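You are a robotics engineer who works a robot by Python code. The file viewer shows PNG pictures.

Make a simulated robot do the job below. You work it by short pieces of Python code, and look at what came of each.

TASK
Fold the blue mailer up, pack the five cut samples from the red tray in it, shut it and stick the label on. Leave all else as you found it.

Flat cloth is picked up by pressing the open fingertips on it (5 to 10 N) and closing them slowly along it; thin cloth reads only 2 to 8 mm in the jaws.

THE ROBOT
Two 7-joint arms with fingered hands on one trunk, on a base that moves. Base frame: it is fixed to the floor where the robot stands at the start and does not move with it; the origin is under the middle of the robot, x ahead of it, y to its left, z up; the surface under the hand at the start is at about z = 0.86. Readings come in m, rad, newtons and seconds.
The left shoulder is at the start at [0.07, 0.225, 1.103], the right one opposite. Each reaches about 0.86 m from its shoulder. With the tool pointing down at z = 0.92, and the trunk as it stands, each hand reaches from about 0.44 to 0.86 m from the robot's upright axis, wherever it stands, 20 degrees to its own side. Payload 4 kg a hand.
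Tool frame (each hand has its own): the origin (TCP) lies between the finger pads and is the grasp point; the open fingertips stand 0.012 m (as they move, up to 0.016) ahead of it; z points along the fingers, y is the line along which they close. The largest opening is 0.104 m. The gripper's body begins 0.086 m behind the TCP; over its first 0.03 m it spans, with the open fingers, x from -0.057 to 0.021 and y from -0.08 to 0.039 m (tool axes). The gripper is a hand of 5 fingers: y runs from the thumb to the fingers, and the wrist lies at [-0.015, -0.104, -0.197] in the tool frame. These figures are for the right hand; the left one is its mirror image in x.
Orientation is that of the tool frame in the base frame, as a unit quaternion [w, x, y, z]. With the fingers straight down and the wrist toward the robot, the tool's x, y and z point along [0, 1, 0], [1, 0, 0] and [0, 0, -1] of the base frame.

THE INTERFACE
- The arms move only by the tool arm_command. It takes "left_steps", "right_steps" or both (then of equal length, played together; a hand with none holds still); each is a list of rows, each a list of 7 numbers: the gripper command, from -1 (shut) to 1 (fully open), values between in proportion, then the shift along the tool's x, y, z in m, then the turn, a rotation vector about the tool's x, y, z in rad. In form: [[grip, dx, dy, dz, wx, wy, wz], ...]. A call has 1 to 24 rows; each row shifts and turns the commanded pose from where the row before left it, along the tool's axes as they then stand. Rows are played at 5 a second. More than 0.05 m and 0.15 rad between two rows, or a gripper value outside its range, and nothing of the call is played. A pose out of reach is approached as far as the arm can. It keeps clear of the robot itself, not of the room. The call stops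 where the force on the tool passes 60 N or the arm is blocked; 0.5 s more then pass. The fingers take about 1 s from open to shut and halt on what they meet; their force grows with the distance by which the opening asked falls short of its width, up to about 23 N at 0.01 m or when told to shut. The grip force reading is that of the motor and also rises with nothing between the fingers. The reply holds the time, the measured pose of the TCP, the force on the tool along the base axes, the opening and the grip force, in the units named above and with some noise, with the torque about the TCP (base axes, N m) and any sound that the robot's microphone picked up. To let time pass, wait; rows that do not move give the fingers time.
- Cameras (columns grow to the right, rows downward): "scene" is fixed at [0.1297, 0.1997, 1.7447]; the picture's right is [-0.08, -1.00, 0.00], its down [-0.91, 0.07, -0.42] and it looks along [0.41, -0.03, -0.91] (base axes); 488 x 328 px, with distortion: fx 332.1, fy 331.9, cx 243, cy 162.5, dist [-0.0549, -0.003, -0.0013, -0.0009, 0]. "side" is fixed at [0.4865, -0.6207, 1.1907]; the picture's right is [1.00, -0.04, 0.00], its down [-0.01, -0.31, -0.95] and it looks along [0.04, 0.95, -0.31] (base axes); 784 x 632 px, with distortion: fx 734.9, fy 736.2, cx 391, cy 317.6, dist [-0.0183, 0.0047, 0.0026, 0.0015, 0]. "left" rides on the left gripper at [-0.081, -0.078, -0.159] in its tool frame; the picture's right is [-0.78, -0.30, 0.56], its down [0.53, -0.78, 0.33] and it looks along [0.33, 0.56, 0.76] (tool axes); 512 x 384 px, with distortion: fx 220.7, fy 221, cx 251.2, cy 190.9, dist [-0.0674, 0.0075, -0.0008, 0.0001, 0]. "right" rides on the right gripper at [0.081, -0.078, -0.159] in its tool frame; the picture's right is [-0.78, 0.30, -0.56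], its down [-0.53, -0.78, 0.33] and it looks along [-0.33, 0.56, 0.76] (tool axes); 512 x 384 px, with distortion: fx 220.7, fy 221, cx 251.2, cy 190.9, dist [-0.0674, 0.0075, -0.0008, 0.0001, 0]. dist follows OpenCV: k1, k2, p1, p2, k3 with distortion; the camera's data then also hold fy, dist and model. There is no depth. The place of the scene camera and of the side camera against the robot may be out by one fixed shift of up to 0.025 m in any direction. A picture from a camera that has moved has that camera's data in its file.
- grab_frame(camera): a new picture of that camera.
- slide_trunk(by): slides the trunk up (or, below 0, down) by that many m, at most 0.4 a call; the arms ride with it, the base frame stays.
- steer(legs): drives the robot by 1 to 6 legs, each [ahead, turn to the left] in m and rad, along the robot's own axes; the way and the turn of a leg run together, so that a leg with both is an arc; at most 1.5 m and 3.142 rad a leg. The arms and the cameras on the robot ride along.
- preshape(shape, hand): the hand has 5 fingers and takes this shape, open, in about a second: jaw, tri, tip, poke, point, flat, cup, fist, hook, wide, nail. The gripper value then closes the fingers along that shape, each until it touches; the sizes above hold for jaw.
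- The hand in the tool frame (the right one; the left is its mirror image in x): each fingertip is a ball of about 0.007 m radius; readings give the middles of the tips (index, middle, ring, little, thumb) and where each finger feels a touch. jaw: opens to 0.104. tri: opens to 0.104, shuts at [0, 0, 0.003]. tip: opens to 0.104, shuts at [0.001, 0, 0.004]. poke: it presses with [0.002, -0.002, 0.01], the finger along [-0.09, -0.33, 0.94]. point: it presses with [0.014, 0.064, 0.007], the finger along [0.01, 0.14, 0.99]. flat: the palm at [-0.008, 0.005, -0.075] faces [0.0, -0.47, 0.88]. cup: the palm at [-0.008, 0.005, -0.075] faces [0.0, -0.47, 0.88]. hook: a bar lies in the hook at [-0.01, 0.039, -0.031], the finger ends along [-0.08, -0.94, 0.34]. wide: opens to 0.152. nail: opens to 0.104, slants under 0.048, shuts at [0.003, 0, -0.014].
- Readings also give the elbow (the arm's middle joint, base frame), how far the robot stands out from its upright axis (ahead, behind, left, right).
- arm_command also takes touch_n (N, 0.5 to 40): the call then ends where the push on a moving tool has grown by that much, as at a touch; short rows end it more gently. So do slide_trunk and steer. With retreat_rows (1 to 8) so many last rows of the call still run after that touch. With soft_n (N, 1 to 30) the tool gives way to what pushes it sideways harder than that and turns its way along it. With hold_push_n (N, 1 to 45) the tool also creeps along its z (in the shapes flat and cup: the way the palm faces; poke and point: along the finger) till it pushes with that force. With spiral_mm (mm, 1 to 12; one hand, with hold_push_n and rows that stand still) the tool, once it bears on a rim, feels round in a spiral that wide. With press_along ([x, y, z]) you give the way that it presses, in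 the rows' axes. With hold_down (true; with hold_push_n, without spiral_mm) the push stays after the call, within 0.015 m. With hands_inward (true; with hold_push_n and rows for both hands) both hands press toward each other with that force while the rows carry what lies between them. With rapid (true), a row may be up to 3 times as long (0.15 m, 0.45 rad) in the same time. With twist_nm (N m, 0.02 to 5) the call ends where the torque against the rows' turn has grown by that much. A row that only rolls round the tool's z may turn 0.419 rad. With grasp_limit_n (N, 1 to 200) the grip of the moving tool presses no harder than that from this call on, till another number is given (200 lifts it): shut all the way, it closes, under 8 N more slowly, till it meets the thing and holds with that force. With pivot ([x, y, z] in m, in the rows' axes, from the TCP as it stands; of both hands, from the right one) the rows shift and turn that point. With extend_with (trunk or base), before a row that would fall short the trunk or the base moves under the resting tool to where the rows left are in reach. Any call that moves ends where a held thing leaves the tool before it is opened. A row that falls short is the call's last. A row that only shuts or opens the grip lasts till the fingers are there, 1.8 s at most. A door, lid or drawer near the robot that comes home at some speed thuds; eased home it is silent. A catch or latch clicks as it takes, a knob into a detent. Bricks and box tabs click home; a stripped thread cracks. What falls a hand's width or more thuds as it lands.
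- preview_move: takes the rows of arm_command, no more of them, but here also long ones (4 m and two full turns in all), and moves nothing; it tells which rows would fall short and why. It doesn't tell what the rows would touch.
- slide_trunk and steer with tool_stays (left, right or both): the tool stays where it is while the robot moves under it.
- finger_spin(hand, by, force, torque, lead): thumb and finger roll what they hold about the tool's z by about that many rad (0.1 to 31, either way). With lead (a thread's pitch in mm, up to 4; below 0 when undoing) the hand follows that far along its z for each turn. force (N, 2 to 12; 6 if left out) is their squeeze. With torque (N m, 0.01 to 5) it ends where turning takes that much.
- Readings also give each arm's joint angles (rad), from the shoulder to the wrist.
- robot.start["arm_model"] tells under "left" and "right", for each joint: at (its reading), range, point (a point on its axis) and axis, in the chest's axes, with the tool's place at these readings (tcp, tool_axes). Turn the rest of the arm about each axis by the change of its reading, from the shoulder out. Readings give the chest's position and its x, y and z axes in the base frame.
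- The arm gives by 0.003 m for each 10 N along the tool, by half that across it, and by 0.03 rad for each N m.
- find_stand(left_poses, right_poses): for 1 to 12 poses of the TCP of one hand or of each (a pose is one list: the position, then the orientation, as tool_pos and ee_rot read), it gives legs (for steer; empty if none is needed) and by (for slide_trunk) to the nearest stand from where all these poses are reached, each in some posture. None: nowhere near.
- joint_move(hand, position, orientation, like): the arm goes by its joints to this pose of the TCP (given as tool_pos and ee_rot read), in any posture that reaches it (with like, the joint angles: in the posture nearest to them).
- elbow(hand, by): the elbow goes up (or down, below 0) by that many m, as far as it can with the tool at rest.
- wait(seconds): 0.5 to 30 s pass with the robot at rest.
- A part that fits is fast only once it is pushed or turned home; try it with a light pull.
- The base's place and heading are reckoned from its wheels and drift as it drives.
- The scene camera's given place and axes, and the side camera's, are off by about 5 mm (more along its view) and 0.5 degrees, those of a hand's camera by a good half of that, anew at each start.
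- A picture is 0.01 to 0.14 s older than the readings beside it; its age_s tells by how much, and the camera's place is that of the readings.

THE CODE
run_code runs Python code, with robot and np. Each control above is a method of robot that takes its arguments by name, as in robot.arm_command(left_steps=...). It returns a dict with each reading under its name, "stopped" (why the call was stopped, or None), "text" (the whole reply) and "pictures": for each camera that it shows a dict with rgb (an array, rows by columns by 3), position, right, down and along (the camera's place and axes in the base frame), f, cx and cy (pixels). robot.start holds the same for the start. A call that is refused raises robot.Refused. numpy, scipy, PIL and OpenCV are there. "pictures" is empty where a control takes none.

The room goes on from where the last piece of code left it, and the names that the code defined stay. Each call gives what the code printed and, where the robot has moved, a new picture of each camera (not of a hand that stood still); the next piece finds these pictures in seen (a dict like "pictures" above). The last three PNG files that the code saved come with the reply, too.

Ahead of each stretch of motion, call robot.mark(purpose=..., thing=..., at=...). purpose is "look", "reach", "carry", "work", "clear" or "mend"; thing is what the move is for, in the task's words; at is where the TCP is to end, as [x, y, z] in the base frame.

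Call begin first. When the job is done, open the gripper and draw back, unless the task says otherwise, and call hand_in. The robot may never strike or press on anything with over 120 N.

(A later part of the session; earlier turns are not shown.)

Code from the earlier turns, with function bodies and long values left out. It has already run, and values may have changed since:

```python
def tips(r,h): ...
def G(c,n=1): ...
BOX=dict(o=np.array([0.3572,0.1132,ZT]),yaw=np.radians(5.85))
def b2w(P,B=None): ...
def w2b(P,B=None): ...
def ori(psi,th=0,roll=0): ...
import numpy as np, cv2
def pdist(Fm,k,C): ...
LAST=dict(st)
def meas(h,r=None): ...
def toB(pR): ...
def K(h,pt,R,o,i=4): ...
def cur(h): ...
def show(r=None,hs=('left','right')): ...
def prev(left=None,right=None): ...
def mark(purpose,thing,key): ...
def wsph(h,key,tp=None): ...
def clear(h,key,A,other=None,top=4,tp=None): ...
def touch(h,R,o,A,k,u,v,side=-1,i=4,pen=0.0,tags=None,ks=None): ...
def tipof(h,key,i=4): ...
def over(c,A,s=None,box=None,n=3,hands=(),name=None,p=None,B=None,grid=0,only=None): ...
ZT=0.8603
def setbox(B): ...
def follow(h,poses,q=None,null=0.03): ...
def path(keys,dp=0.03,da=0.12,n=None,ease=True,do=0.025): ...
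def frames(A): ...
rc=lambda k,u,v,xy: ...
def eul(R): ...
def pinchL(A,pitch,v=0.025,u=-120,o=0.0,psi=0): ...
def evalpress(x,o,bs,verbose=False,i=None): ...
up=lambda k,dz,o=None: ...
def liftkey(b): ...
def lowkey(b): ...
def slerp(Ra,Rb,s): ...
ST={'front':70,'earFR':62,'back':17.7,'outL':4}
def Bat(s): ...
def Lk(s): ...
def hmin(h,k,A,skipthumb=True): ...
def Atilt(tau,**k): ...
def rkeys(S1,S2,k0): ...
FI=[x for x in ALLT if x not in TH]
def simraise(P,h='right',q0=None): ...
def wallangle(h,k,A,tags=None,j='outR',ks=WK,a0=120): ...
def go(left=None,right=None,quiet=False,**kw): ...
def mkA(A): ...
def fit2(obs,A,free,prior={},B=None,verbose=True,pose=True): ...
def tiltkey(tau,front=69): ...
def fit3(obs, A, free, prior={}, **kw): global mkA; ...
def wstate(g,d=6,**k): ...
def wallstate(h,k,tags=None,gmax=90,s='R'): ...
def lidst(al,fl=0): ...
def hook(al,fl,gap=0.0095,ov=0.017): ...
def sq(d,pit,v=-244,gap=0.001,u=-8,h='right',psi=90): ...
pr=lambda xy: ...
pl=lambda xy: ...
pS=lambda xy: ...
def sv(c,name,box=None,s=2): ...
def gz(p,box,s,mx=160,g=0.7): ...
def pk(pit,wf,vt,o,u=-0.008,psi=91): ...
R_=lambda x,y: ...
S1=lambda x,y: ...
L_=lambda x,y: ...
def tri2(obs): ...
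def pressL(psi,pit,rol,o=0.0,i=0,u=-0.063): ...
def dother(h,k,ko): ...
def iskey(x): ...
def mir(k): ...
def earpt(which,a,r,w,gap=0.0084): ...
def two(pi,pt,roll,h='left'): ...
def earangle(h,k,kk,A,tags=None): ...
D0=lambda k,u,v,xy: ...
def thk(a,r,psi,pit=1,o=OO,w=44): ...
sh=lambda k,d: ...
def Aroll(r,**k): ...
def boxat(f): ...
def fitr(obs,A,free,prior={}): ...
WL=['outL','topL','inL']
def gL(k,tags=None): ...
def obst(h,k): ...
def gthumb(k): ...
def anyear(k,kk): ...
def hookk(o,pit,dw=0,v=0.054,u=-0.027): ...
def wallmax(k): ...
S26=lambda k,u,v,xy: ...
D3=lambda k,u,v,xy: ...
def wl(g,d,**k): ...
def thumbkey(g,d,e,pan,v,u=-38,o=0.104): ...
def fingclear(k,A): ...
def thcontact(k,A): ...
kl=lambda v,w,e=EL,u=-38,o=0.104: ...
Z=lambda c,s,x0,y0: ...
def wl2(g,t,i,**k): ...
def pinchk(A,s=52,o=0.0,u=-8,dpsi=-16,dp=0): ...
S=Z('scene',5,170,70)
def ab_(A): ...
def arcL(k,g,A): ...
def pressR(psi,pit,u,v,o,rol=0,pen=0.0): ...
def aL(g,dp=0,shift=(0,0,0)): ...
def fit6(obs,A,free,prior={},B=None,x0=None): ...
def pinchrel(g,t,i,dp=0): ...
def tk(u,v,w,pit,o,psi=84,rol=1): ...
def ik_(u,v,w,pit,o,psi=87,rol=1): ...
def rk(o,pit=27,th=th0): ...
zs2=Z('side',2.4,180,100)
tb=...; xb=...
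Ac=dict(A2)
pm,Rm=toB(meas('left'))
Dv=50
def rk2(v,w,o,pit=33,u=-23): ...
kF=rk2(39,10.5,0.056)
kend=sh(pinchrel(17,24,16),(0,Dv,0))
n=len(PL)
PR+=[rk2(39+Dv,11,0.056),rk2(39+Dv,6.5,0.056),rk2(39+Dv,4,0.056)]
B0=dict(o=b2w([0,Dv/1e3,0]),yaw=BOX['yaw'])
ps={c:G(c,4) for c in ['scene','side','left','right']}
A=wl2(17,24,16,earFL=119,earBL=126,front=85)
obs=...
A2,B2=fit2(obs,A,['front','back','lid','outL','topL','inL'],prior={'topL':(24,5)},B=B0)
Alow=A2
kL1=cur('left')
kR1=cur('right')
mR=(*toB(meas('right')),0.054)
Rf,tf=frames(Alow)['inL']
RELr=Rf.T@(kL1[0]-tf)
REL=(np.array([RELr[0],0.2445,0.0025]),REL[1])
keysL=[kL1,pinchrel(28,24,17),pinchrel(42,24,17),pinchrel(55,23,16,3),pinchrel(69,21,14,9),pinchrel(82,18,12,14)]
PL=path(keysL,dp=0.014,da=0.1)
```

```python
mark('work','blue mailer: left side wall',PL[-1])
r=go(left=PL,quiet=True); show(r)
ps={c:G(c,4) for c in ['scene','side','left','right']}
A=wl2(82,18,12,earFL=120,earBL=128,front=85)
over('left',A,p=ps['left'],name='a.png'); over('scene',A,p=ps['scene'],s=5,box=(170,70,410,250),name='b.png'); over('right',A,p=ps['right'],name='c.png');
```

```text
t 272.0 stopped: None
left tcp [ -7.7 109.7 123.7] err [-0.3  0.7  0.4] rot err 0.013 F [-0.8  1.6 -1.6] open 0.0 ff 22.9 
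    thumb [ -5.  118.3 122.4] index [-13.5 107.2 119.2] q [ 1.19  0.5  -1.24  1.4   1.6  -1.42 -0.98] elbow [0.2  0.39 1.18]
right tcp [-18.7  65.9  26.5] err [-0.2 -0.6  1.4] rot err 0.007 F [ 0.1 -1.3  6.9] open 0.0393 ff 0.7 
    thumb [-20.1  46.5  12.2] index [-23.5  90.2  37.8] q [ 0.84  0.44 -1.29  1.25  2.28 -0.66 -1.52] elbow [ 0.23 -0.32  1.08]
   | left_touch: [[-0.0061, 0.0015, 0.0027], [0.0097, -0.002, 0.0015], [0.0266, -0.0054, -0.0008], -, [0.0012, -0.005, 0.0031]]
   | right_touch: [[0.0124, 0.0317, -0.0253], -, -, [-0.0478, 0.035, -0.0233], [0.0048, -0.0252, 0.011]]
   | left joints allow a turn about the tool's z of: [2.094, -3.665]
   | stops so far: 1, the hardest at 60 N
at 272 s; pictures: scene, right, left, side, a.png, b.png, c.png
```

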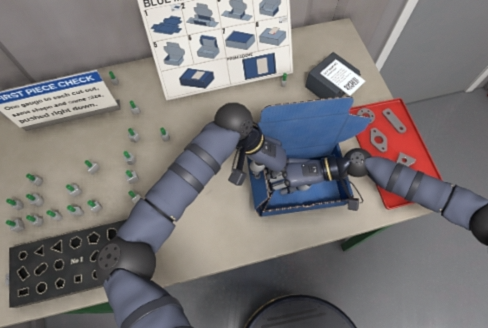

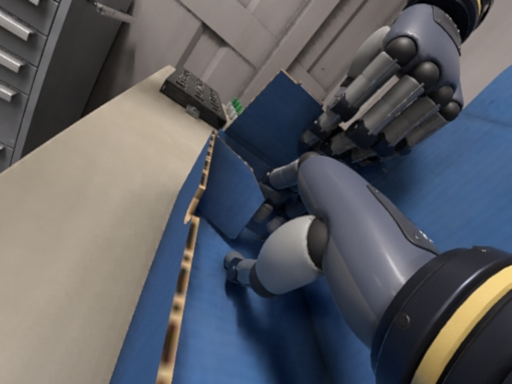

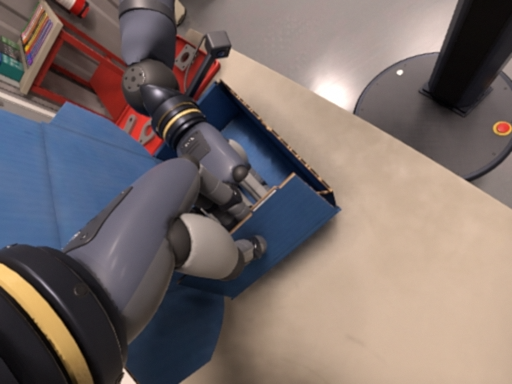

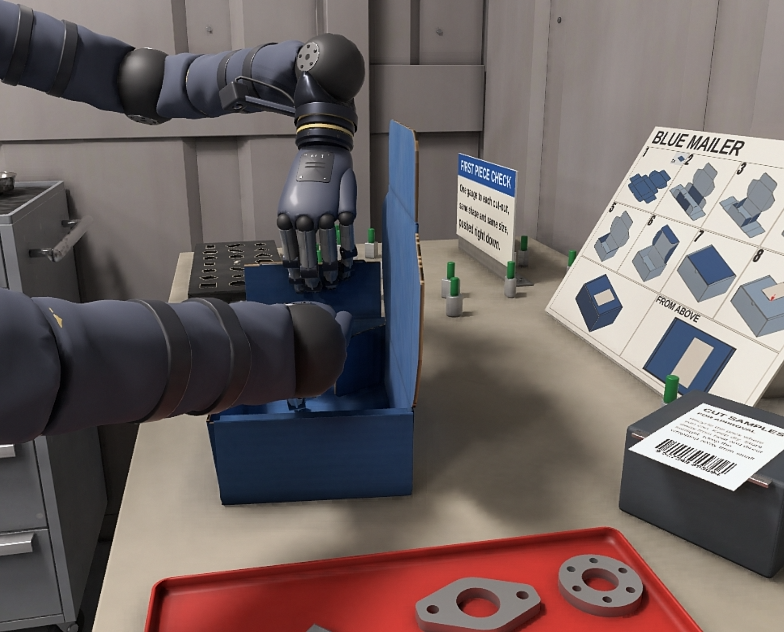

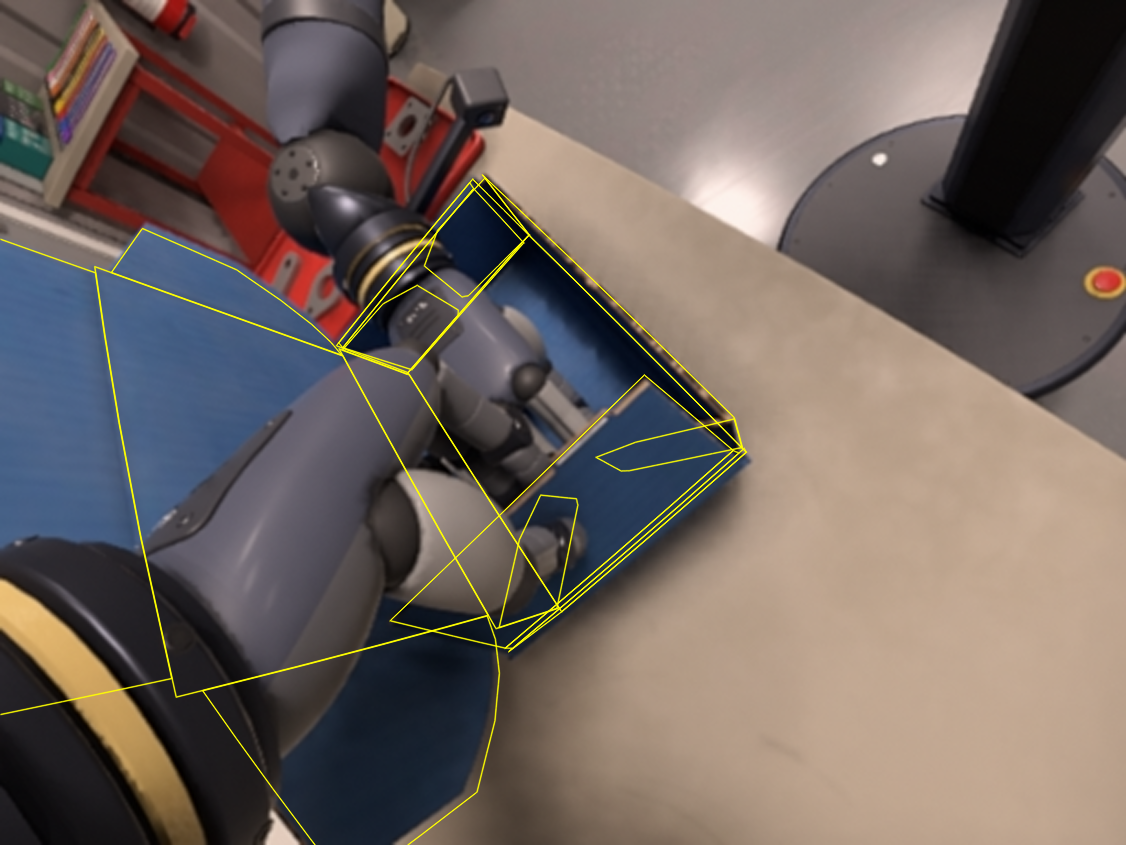

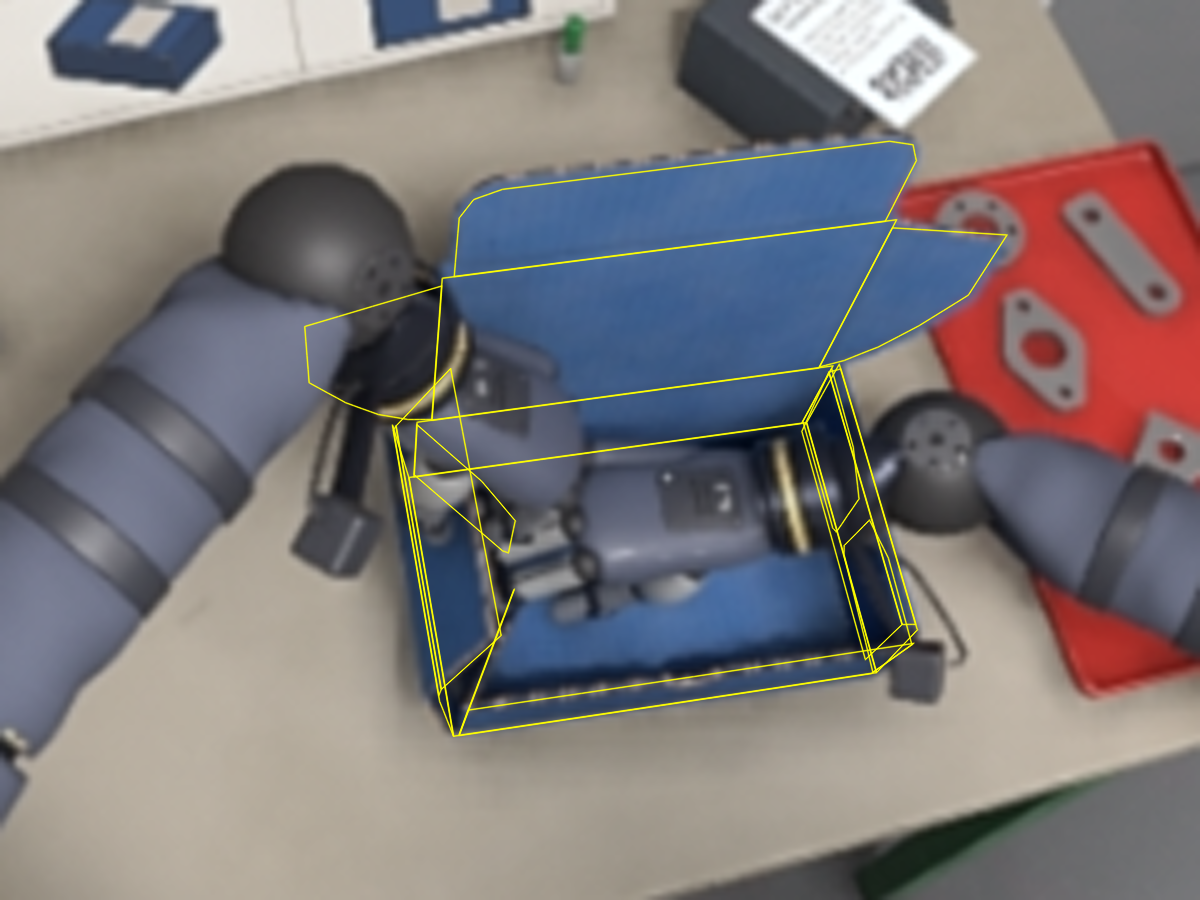

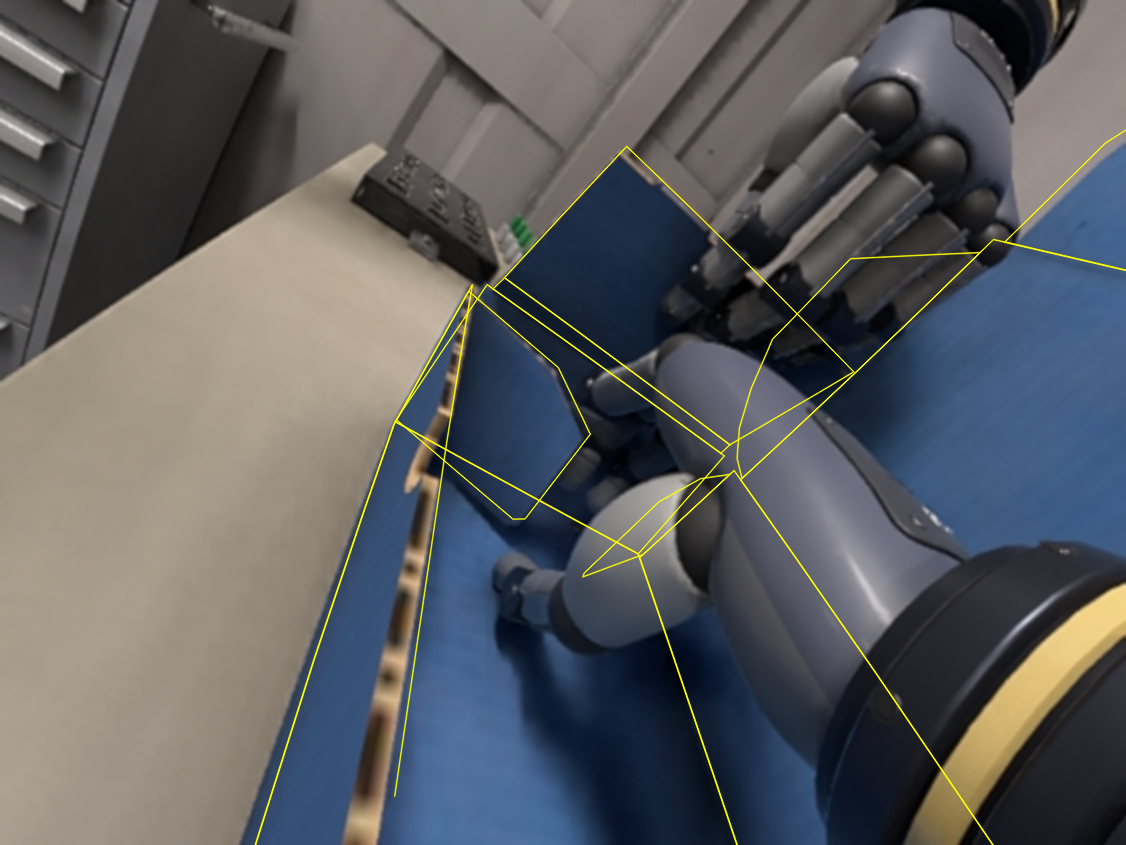

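```python
kL1=cur('left'); kR1=cur('right')
kLh=pinchrel(46,28,22,0)
PL=path([kL1,pinchrel(68,22,15,9),pinchrel(56,25,18,4),kLh],n=6)
kP=pressR(80,8,-15,-30,0.02)
ko=rk2(42,6.5,0.088,33,u=-20)
PR=[kR1,kR1]+path([kR1,ko],n=6,ease=False)+[rk2(42,12,0.088,33,u=-20),rk2(41,22,0.088,33,u=-20)]
PR+=path([PR[-1],rk2(30,32,0.086,31,u=-20),rk2(0,38,0.066,23,u=-19),K('right',np.array([-18,-36,30])/1e3,ori(81,12,0),0.028,4),up(kP,0.008)],dp=0.02,da=0.1,do=0.018)+[up(kP,0.001),up(kP,-0.004)]
PL+=[PL[-1]]*(len(PR)-len(PL))
for i,(a,b) in enumerate(zip(PL,PR)):
    print(i,np.round(a[0]*1e3),'R',np.round(tipof('right',b,0)*1e3),np.round(tipof('right',b)*1e3),'%.0f'%(b[2]*1e3),'d %.0f'%(dother('left',a,b)[0]*1e3),earangle('right',b,'earFL',Ac,FI)[0],earangle('right',b,'earBL',Ac,FI)[0],clear('right',b,wl2(46,28,22,earFL=84,earBL=86),top=4))
prev(left=PL,right=PR)
```

```text
0 [ -7. 115. 123.] R [-23.  98.  41.] [-20.  39.   4.] 56 d 18 120.0 129.0 table/thumb3 -6 base/thumb3 -6 base/thumb2 6 topR/wrist 11
1 [ -7. 127. 122.] R [-23.  98.  41.] [-20.  39.   4.] 56 d 24 120.0 129.0 table/thumb3 -6 base/thumb3 -6 base/thumb2 6 topR/wrist 11
2 [ -7. 139. 119.] R [-22. 103.  45.] [-20.  39.   4.] 61 d 24 116.0 126.0 table/thumb3 -6 base/thumb3 -5 earFL/index3 7 base/thumb2 8
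3 [ -7. 150. 115.] R [-22. 108.  48.] [-20.  40.   5.] 67 d 23 111.0 122.0 table/thumb3 -5 base/thumb3 -5 earFL/index3 2 earBL/ring3 4
4 [ -7. 161. 110.] R [-22. 113.  51.] [-20.  40.   5.] 72 d 23 105.0 117.0 table/thumb3 -5 base/thumb3 -5 earFL/index3 -2 earBL/ring3 -1
5 [ -7. 165. 106.] R [-21. 118.  55.] [-20.  41.   6.] 77 d 20 99.0 111.0 earFL/index3 -5 earBL/ring3 -4 table/thumb3 -4 base/thumb3 -4
6 [ -7. 165. 106.] R [-21. 123.  58.] [-20.  41.   6.] 83 d 16 94.0 104.0 earFL/index3 -8 earBL/ring3 -7 table/thumb3 -4 base/thumb3 -4
7 [ -7. 165. 106.] R [-21. 128.  61.] [-20.  42.   6.] 88 d 12 88.0 87.0 earFL/index3 -4 base/thumb3 -3 table/thumb3 -3 earBL/ring3 -1
8 [ -7. 165. 106.] R [-21. 128.  67.] [-20.  42.  12.] 88 d 8 86.0 -5 earFL/index3 -1 base/thumb3 -1 table/thumb3 2 earBL/ring3 2
9 [ -7. 165. 106.] R [-21. 127.  77.] [-20.  41.  22.] 88 d 3 -5 -5 earFL/index3 4 base/thumb3 9 earBL/ring3 10 table/thumb3 12
10 [ -7. 165. 106.] R [-21. 121.  82.] [-20.  34.  29.] 87 d 4 -5 -5 earFL/index3 8 earBL/ring3 14 base/thumb3 17 table/thumb3 20
11 [ -7. 165. 106.] R [-21. 102.  78.] [-20.  18.  35.] 80 d 17 -5 -5 earFL/index3 10 earBL/ring3 15 base/thumb3 22 table/thumb3 25
12 [ -7. 165. 106.] R [-21.  80.  71.] [-19.   4.  37.] 69 d 34 116.0 -5 base/thumb3 25 table/thumb3 28 earFL/index3 30 earBL/ring3 32
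13 [ -7. 165. 106.] R [-20.  58.  63.] [-19.  -9.  38.] 57 d 52 -5 -5 base/thumb3 26 table/thumb3 29 lid/palm 33 flapR/wrist 38
14 [ -7. 165. 106.] R [-19.  36.  53.] [-18. -21.  37.] 44 d 72 -5 -5 base/thumb3 24 table/thumb3 27 lid/palm 34 lid/little3 37
15 [ -7. 165. 106.] R [-18.  14.  42.] [-18. -32.  33.] 32 d 93 -5 -5 base/thumb3 20 table/thumb3 23 lid/little1 34 back/little2 36
16 [ -7. 165. 106.] R [-18.  -5.  29.] [-18. -42.  24.] 23 d 111 -5 -5 base/thumb3 11 table/thumb3 14 base/thumb2 30 inR/thumb1 32
17 [ -7. 165. 106.] R [-18. -12.  22.] [-18. -46.  18.] 20 d 118 -5 -5 base/thumb3 5 table/thumb3 8 base/middle2 24 inR/thumb1 29
18 [ -7. 165. 106.] R [-18. -12.  15.] [-18. -46.  11.] 20 d 120 -5 -5 base/thumb3 -2 table/thumb3 1 base/middle2 17 inR/thumb1 29
19 [ -7. 165. 106.] R [-18. -12.  10.] [-18. -46.   6.] 20 d 121 -5 -5 table/thumb3 -4 base/thumb3 -4 base/middle2 12 inR/thumb1 29
every row is in reach
left fingertips at the last pose, as now bent (base frame): [[0.406, 0.194, 0.963], [0.422, 0.194, 0.964], [0.439, 0.193, 0.967], [0.453, 0.187, 0.978], [0.414, 0.206, 0.967]]
right fingertips at the last pose, as now bent (base frame): [[0.415, 0.027, 0.869], [0.432, 0.027, 0.869], [0.447, 0.019, 0.872], [0.463, 0.033, 0.887], [0.415, -0.023, 0.864]]
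at 272 s; pictures: scene, side
```

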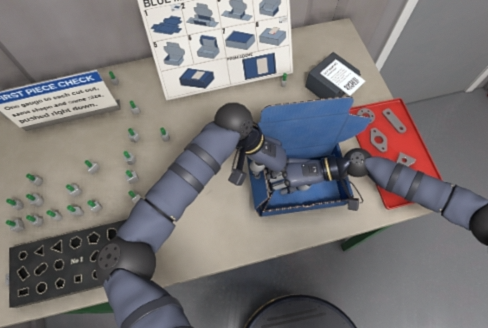

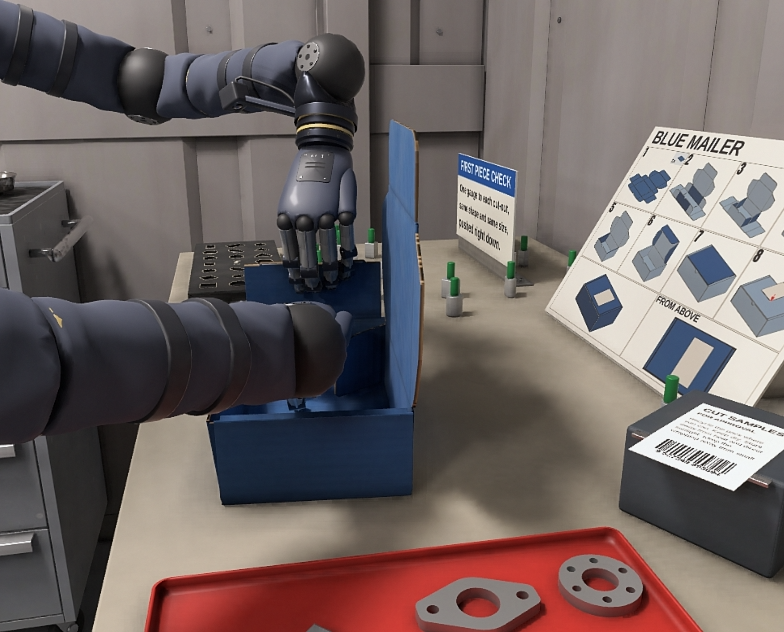

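```python
kLh=pinchrel(45,24,16,2)
PL=path([kL1,pinchrel(68,21,14,9),pinchrel(56,23,15,5),kLh],n=6)
ko=rk2(42,6.5,0.085,33,u=-20)
PR=[kR1,kR1]+path([kR1,ko],n=6,ease=False)+[rk2(42,13,0.085,33,u=-20),rk2(39,23,0.085,33,u=-20)]
PR+=path([PR[-1],rk2(28,32,0.083,31.5,u=-20),rk2(0,38,0.066,24,u=-19),K('right',np.array([-18,-36,30])/1e3,ori(81,12,0),0.028,4),up(kP,0.008)],dp=0.02,da=0.1,do=0.018)+[up(kP,0.001),up(kP,-0.004)]
PL+=[PL[-1]]*(len(PR)-len(PL))
print(np.round(kLh[0]*1e3),[round(dother('left',a,b)[0]*1e3) for a,b in zip(PL,PR)],[earangle('right',b,'earFL',Ac,FI)[0] for b in PR])
assert min(dother('left',a,b)[0] for a,b in zip(PL,PR))>0.0105
mark('reach','blue mailer: hold its base down',kP)
r=go(left=PL,right=PR)
ps={c:G(c,4) for c in ['scene','side','left','right']}
A=wl2(44,26,18,earFL=82,earBL=85,front=85)
over('side',A,p=ps['side'],s=2.4,box=(180,100,540,620),name='a.png'); over('scene',A,p=ps['scene'],s=5,box=(170,70,410,250),name='b.png'); over('right',A,p=ps['right'],name='c.png');
```

```text
[ -7. 176. 106.] [19, 27, 29, 33, 36, 36, 32, 28, 25, 23, 26, 40, 55, 73, 92, 112, 130, 136, 138, 139] [np.float64(120.0), np.float64(120.0), np.float64(116.0), np.float64(111.0), np.float64(107.0), np.float64(101.0), np.float64(96.0), np.float64(91.0), np.float64(88.0), -5, -5, -5, -5, -5, -5, -5, -5, -5, -5, -5]
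t 276.5 stopped: None
left tcp [ -8.8 176.4 105.3] err [-1.5  0.7 -0.4] rot err 0.008 F [-0.3  0.1  0.3] open 0.0 ff 22.7 
    thumb [ -5.4 183.5 102.8] index [-11.8 172.  102.8] q [ 1.04  0.69 -1.1   1.35  1.83 -1.36 -1.32] elbow [0.15 0.44 1.16]
right tcp [-14.8 -32.5  11.2] err [ 0.2 -2.5  0.3] rot err 0.005 F [-0.3 -1.   4.9] open 0.0191 ff 0.2 
    thumb [-16.9 -36.9  11.8] index [-18.5 -19.4  11.2] q [ 1.22  0.61 -1.78  1.48  1.92 -0.49 -0.86] elbow [ 0.26 -0.37  1.18]
   | left_touch: [[-0.0023, 0.0008, 0.0032], [0.01, -0.0011, 0.0032], [0.026, -0.006, -0.0001], -, [0.0026, -0.0037, 0.0016]]
   | right_touch: [-, [-0.007, 0.0114, 0.0111], -, -, [0.0046, -0.005, 0.0085]]
   | left joints allow a turn about the tool's z of: [1.92, -3.84]
   | right joints allow a turn about the tool's z of: [0.175, -2.443]
   | stops so far: 1, the hardest at 60 N
at 277 s; pictures: scene, right, left, side, a.png, b.png, c.png
```

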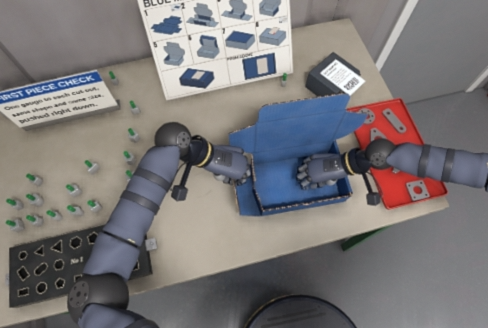

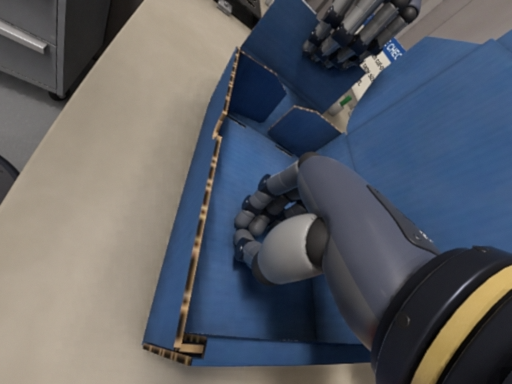

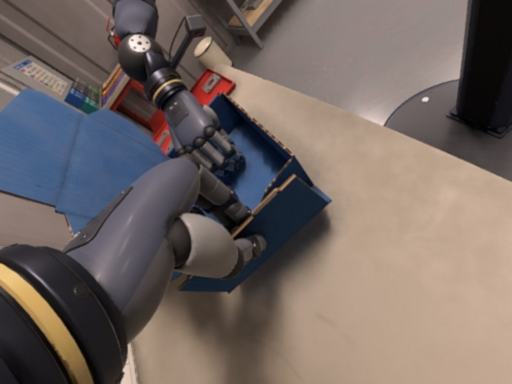

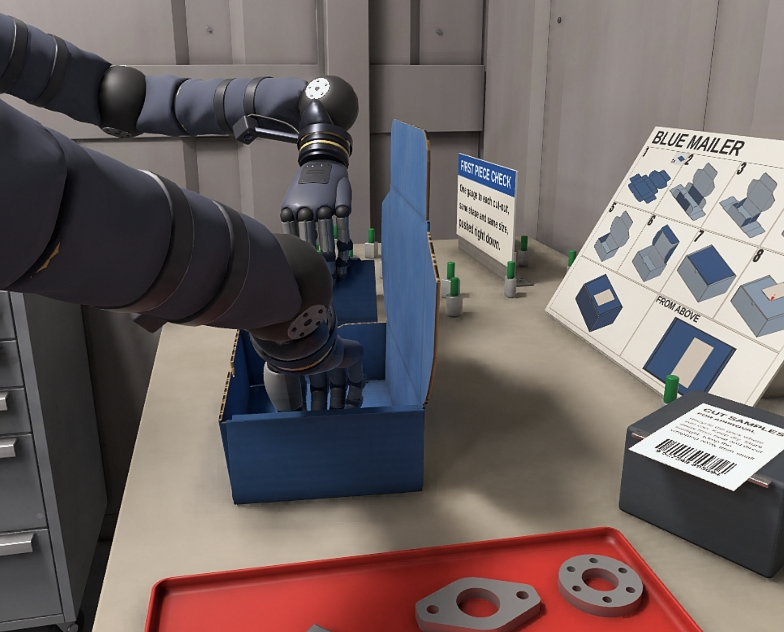

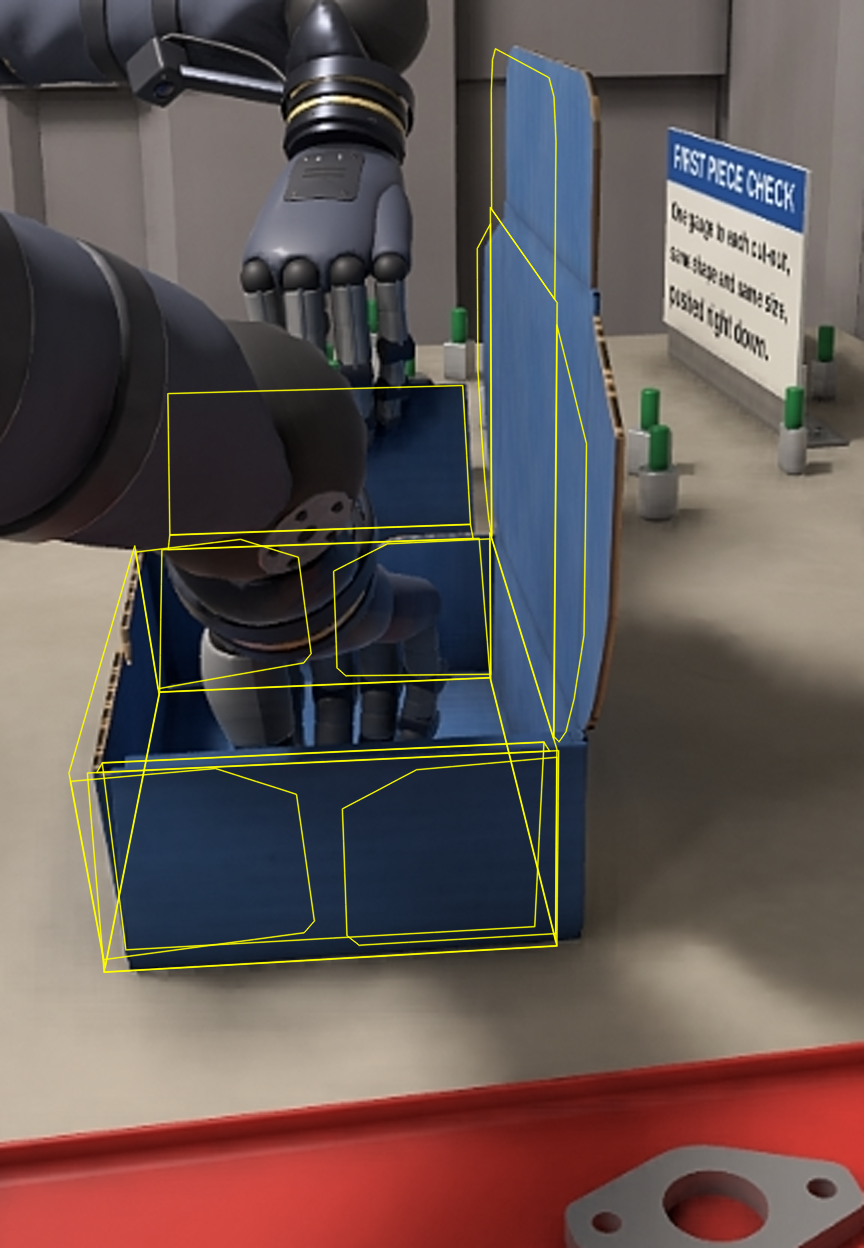

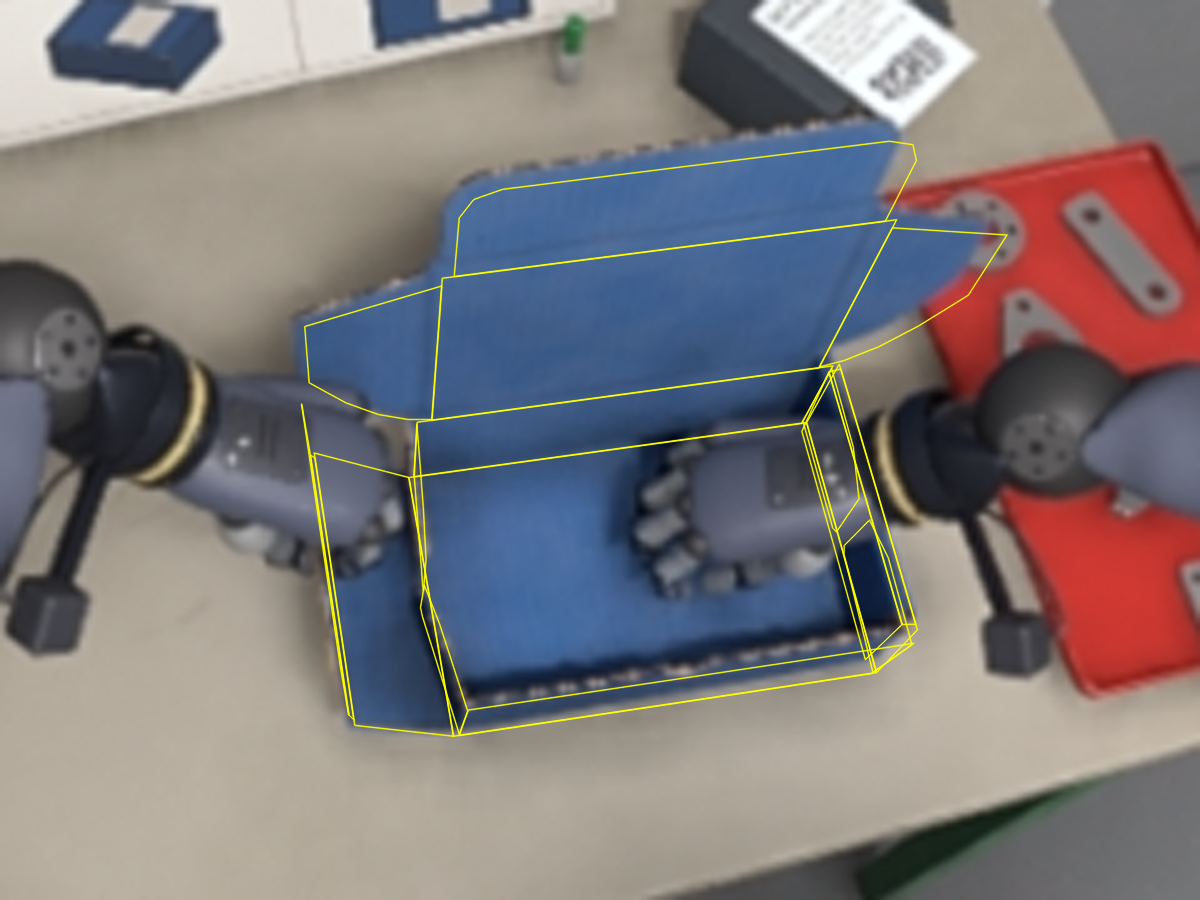

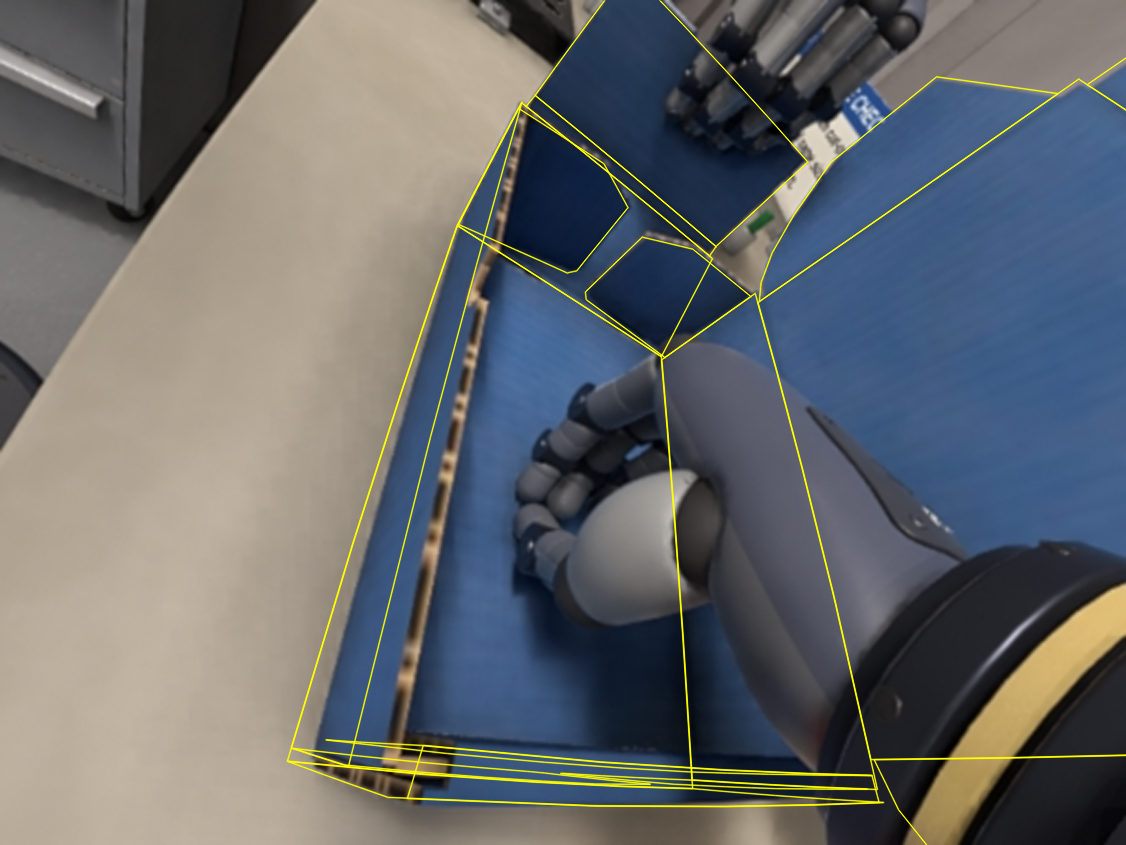

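```python
obs=[zs2('outR',77,-192,(586,743)),zs2('base',-77,-118,(130,968)),zs2('base',77,-118,(580,938)),zs2('front',-150,-115,(97,770)),zs2('back',150,115,(495,537)),zs2('flapR',271,-171,(620,432)),zs2('inL',70,268.5,(468,383)),
 S('outL',-77,192,(349,724)),S('front',-150,115,(466,702)),S('flapR',271,-171,(990,222)),S('flapL',271,171,(293,320)),
 rc('front',-150,115,(524,108)),rc('front',-150,-115,(397,752)),rc('base',-77,-118,(316,762)),rc('earFL',-132,187,(629,208)),rc('earFL',-82,186,(574,270)),rc('earBL',82,186,(586,293)),rc('earBL',132,187,(645,234)),rc('inL',70,268.5,(808,158)),rc('outL',77,192,(712,256))]
A2,B2=fit2(obs,A,['front','back','lid','outL','topL','inL','earFL','earBL'],prior={'topL':(26,5)})
setbox(B2); Ah=A2
kL1=cur('left'); kR1=cur('right')
Rf,tf=frames(Ah)['inL']; print('rel',Rf.T@(kL1[0]-tf)*1e3,eul(Rf.T@kL1[1]),'old',REL[0]*1e3,eul(REL[1])); print(np.round(kR1[0]*1e3),eul(kR1[1]),clear('right',kR1,Ah,top=8))
```

```text
{'front': 84.5, 'back': 90.4, 'lid': -1.2, 'outL': 44.0, 'topL': 26.4, 'inL': 17.2, 'earFL': 81.8, 'earBL': 83.6} o [0.4363 0.0363 0.8603] yaw 4.92 res [-2.4  0.  -0.7 -0.  -1.  -0.5 -2.  -0.  -0.3 -3.4 -0.1  2.5 -1.2 -0.2  0.4 -0.5 -0.3  0.6  0.2 -0.9  0.1  0.3  1.2 -1.6  0.7  4.1  2.  -1.8  1.1 -0.8  1.6  0.4  0.8
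 -0.3 -0.1  0.4 -0.5  0.7  0.4 -0.2  0.1]
rel [ -9.2994 245.2353   3.97  ] [-89.3  91.7  12.7] old [ -7.3791 244.5      2.5   ] [-90.1  86.9  11.5]
[-21. -33.  11.] [78.8  8.   0. ] table/thumb3 -4 base/thumb3 -4 base/middle2 12 inR/thumb1 27 topR/thumb1 28 earFR/thumb1 30 outR/flange 32 front/thumb1 36
at 277 s; pictures: none, as the robot has not moved
```

```python
Rf,tf=frames(Ah)['inL']; REL=(np.array([-0.0093,0.2452,0.003]),Rf.T@kL1[1])
ST.update(front=85,back=90.3,lid=-0.5,earFL=89,earBL=89)
T0=pinchrel(56,34,30,12); print('T0',np.round(T0[0]*1e3),eul(T0[1]),np.round(tipof('left',T0)*1e3))
def thp(g,d,pan,vv,pit,o,psi,u=-14,rol=0):
    return touch('left',ori(psi,pit,rol),o,wl(g,d),pan,u,vv,side=-1,i=4,tags=['thumb3'],ks=WL)
T1=K('left',tipof('left',T0)+[0,0.003,-0.003],ori(-100,-10,-1),0.03,4)
T2=thp(62,58,'inL',216,10,0.07,-96,u=-11)
T3=thp(65,50,'topL',195.5,28,0.1,-93,u=-14)
T4=thp(70,45,'outL',179,42,0.104,-91,u=-17)
T5=thp(90,45,'outL',181,57,0.104,-90,u=-19)
for nm,k,g,d in [('T1',T1,56,64),('T2',T2,62,58),('T3',T3,65,50),('T4',T4,70,45),('T5',T5,90,45)]:
    print(nm,np.round(k[0]*1e3),'thumb',np.round(tipof('left',k)*1e3),'mid',np.round(tipof('left',k,1)*1e3),clear('left',k,wl(g,d),top=7),'| %.0f'%(dother('left',k,kR1)[0]*1e3))
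PL=path([kL1,pinchrel(51,30,24,6),T0],n=5)+path([T0,T1,T2,T3,T4,T5],dp=0.014,da=0.11,do=0.02)
print(len(PL))
for i,k in enumerate(PL[4:]):
    C,Rr,T=wsph('left',k); m=~np.char.startswith(T,'thumb')
    # wall poses that just touch the thumb tip, for several folds
    out=[]
    for d in (42,55,70):
        for g in np.arange(30,96,1.0):
            Fm=frames(wl(g,d)); dt=min((pdist(Fm,kk,C[~m])[0]-Rr[~m]).min() for kk in WL)
            if g>30 and dt>0 and prevd<=0: out.append((d,int(g),round(min((pdist(Fm,kk,C[m])[0]-Rr[m]).min() for kk in WL)*1e3))); break
            prevd=dt
    print(i,np.round(tipof('left',k)*1e3),eul(k[1])[1],'%.0f'%(k[2]*1e3),out,obst('left',k))
F=follow('left',PL); print(max(f[1] for f in F),np.round(F[-1][0],2))
```

```text
T0 [ -9. 135. 109.] [-102.3  -16.1   -3.2] [ -8. 142. 108.]
T1 [-12. 123. 104.] thumb [ -8. 145. 105.] mid [ -5. 101.  96.] inL/thumb3 -3 inL/thumb2 12 earFL/index3 20 flapL/palm 27 topL/thumb3 28 lid/palm 28 earBL/ring3 31 | 71
T2 [-15. 111. 102.] thumb [-11. 151.  93.] mid [ -9.  68. 106.] inL/thumb3 -0 topL/thumb3 10 outL/thumb3 17 inL/thumb2 17 flapL/palm 28 topL/thumb2 32 lid/palm 32 | 59
T3 [-17. 108. 101.] thumb [-14. 158.  72.] mid [ -8.  56. 124.] topL/thumb3 -0 inL/thumb3 1 outL/thumb3 1 inL/thumb2 11 topL/thumb2 14 outL/thumb2 21 flapL/palm 30 | 54
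T4 [-18. 104.  97.] thumb [-17. 147.  56.] mid [ -8.  57. 133.] outL/thumb3 -0 topL/thumb3 0 topL/thumb2 3 inL/thumb2 3 inL/thumb3 3 outL/thumb2 4 earFL/thumb3 22 | 60
T5 [-19.  96. 115.] thumb [-19. 126.  64.] mid [ -8.  60. 162.] outL/thumb3 -0 earFL/thumb3 2 topL/thumb3 5 inL/thumb3 12 topL/thumb2 14 outL/thumb2 14 inL/thumb2 16 | 80
19
0 [ -8. 142. 108.] -16.1 0 [(42, 69, -5), (55, 64, -5), (70, 56, -6)] gauge1/thumb3 275 table/middle3 93
1 [ -8. 143. 107.] -14.6 9 [(42, 69, 4), (55, 64, 4), (70, 56, 3)] gauge1/thumb2 274 table/middle3 90
2 [ -8. 145. 105.] -10.5 28 [(42, 68, 23), (55, 63, 22), (70, 56, 19)] gauge1/thumb2 272 table/middle3 86
3 [ -8. 147. 103.] -4.8 44 [(42, 67, 38), (55, 63, 33), (70, 55, 32)] tray/ring2 270 table/middle3 87
4 [ -9. 148. 100.] 1.1 55 [(42, 67, 40), (55, 63, 37), (70, 56, 36)] tray/ring2 266 table/middle3 89
5 [-10. 150.  95.] 6.9 65 [(42, 67, 40), (55, 63, 39), (70, 57, 38)] gauge1/flange 256 table/thumb3 86
6 [-11. 153.  90.] 12.8 75 [(42, 66, 38), (55, 63, 38), (70, 58, 39)] pins/wrist 237 table/thumb3 81
7 [-12. 157.  83.] 18.6 87 [(42, 65, 36), (55, 63, 36), (70, 60, 36)] pins/wrist 214 table/thumb3 74
8 [-13. 158.  76.] 24.5 97 [(42, 65, 32), (55, 65, 31), (70, 64, 29)] pins/wrist 191 table/thumb3 68
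9 [-15. 156.  69.] 30.4 101 [(42, 67, 26), (55, 67, 26), (70, 67, 24)] pins/wrist 168 table/thumb3 61
10 [-16. 152.  62.] 36.3 103 [(42, 69, 20), (55, 69, 21), (70, 69, 21)] pins/wrist 145 table/thumb3 53
11 [-17. 146.  56.] 42.2 104 [(42, 71, 16), (55, 71, 16), (70, 71, 19)] pins/wrist 124 table/thumb3 47
12 [-18. 139.  55.] 48.1 104 [(42, 77, 13), (55, 77, 15), (70, 77, 21)] pins/wrist 108 table/thumb3 46
13 [-19. 131.  60.] 54.0 104 [(42, 86, 17), (55, 86, 22), (70, 86, 37)] pins/wrist 99 table/thumb3 51
14 [-19. 126.  64.] 57.0 104 [(42, 91, 23), (55, 91, 34), (70, 91, 52)] pins/wrist 96 table/thumb3 55
4.4314006828832347e-16 [ 0.56  0.46 -0.54  1.12  2.3  -1.37 -1.68]
at 277 s; pictures: none, as the robot has not moved
```

```python
kR2=sh(kR1,(0,-1,-5))
mark('work','blue mailer: left side wall',T5)
r=go(left=PL[:5],right=[sh(kR1,(0,-0.5,-2.5)),kR2],quiet=True); print(r['stopped'],r['right_contact_force'],r['left_contact_force'])
if not r['stopped'] and r['right_contact_force'][2]>9:
    r=go(left=PL[5:],right=[kR2],quiet=True)
show(r)
ps={c:G(c,4) for c in ['scene','side','left','right']}
A=wl(90,48)
over('left',A,p=ps['left'],name='a.png'); over('scene',A,p=ps['scene'],s=5,box=(170,70,410,250),name='b.png'); over('right',A,p=ps['right'],name='c.png');
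```

```text
None [-0.3, 5.5, 21.7] [-0.9, 1.2, 0.1]
t 282.1 stopped: None
left tcp [-19.6 101.2 118.4] err [-0.6  5.4  3.4] rot err 0.024 F [0.8 6.3 6.1] open 0.0965 ff 0.1 
    thumb [-21.3 130.9  72.1] index [-26.   66.1 164.3] q [ 0.61  0.53 -0.68  1.14  2.41 -1.3  -1.72] elbow [0.1  0.4  1.06]
right tcp [-19.8 -31.4  16.8] err [ 1.5  2.2 10.9] rot err 0.012 F [-0.6 -0.1 20.7] open 0.0212 ff 0.1 
    thumb [-23.1 -50.3  11.1] index [-22.1 -13.4  15.2] q [ 1.23  0.6  -1.78  1.48  1.92 -0.49 -0.84] elbow [ 0.27 -0.37  1.19]
   | left_touch: [-, -, -, -, [-0.0063, -0.0619, 0.0091]]
   | right_touch: [-, -, -, -, [0.0027, -0.0243, 0.0128]]
   | left joints allow a turn about the tool's z of: [1.571, -1.92]
   | right joints allow a turn about the tool's z of: [0.175, -2.443]
   | stops so far: 1, the hardest at 60 N
at 283 s; pictures: scene, right, left, side, a.png, b.png, c.png
```

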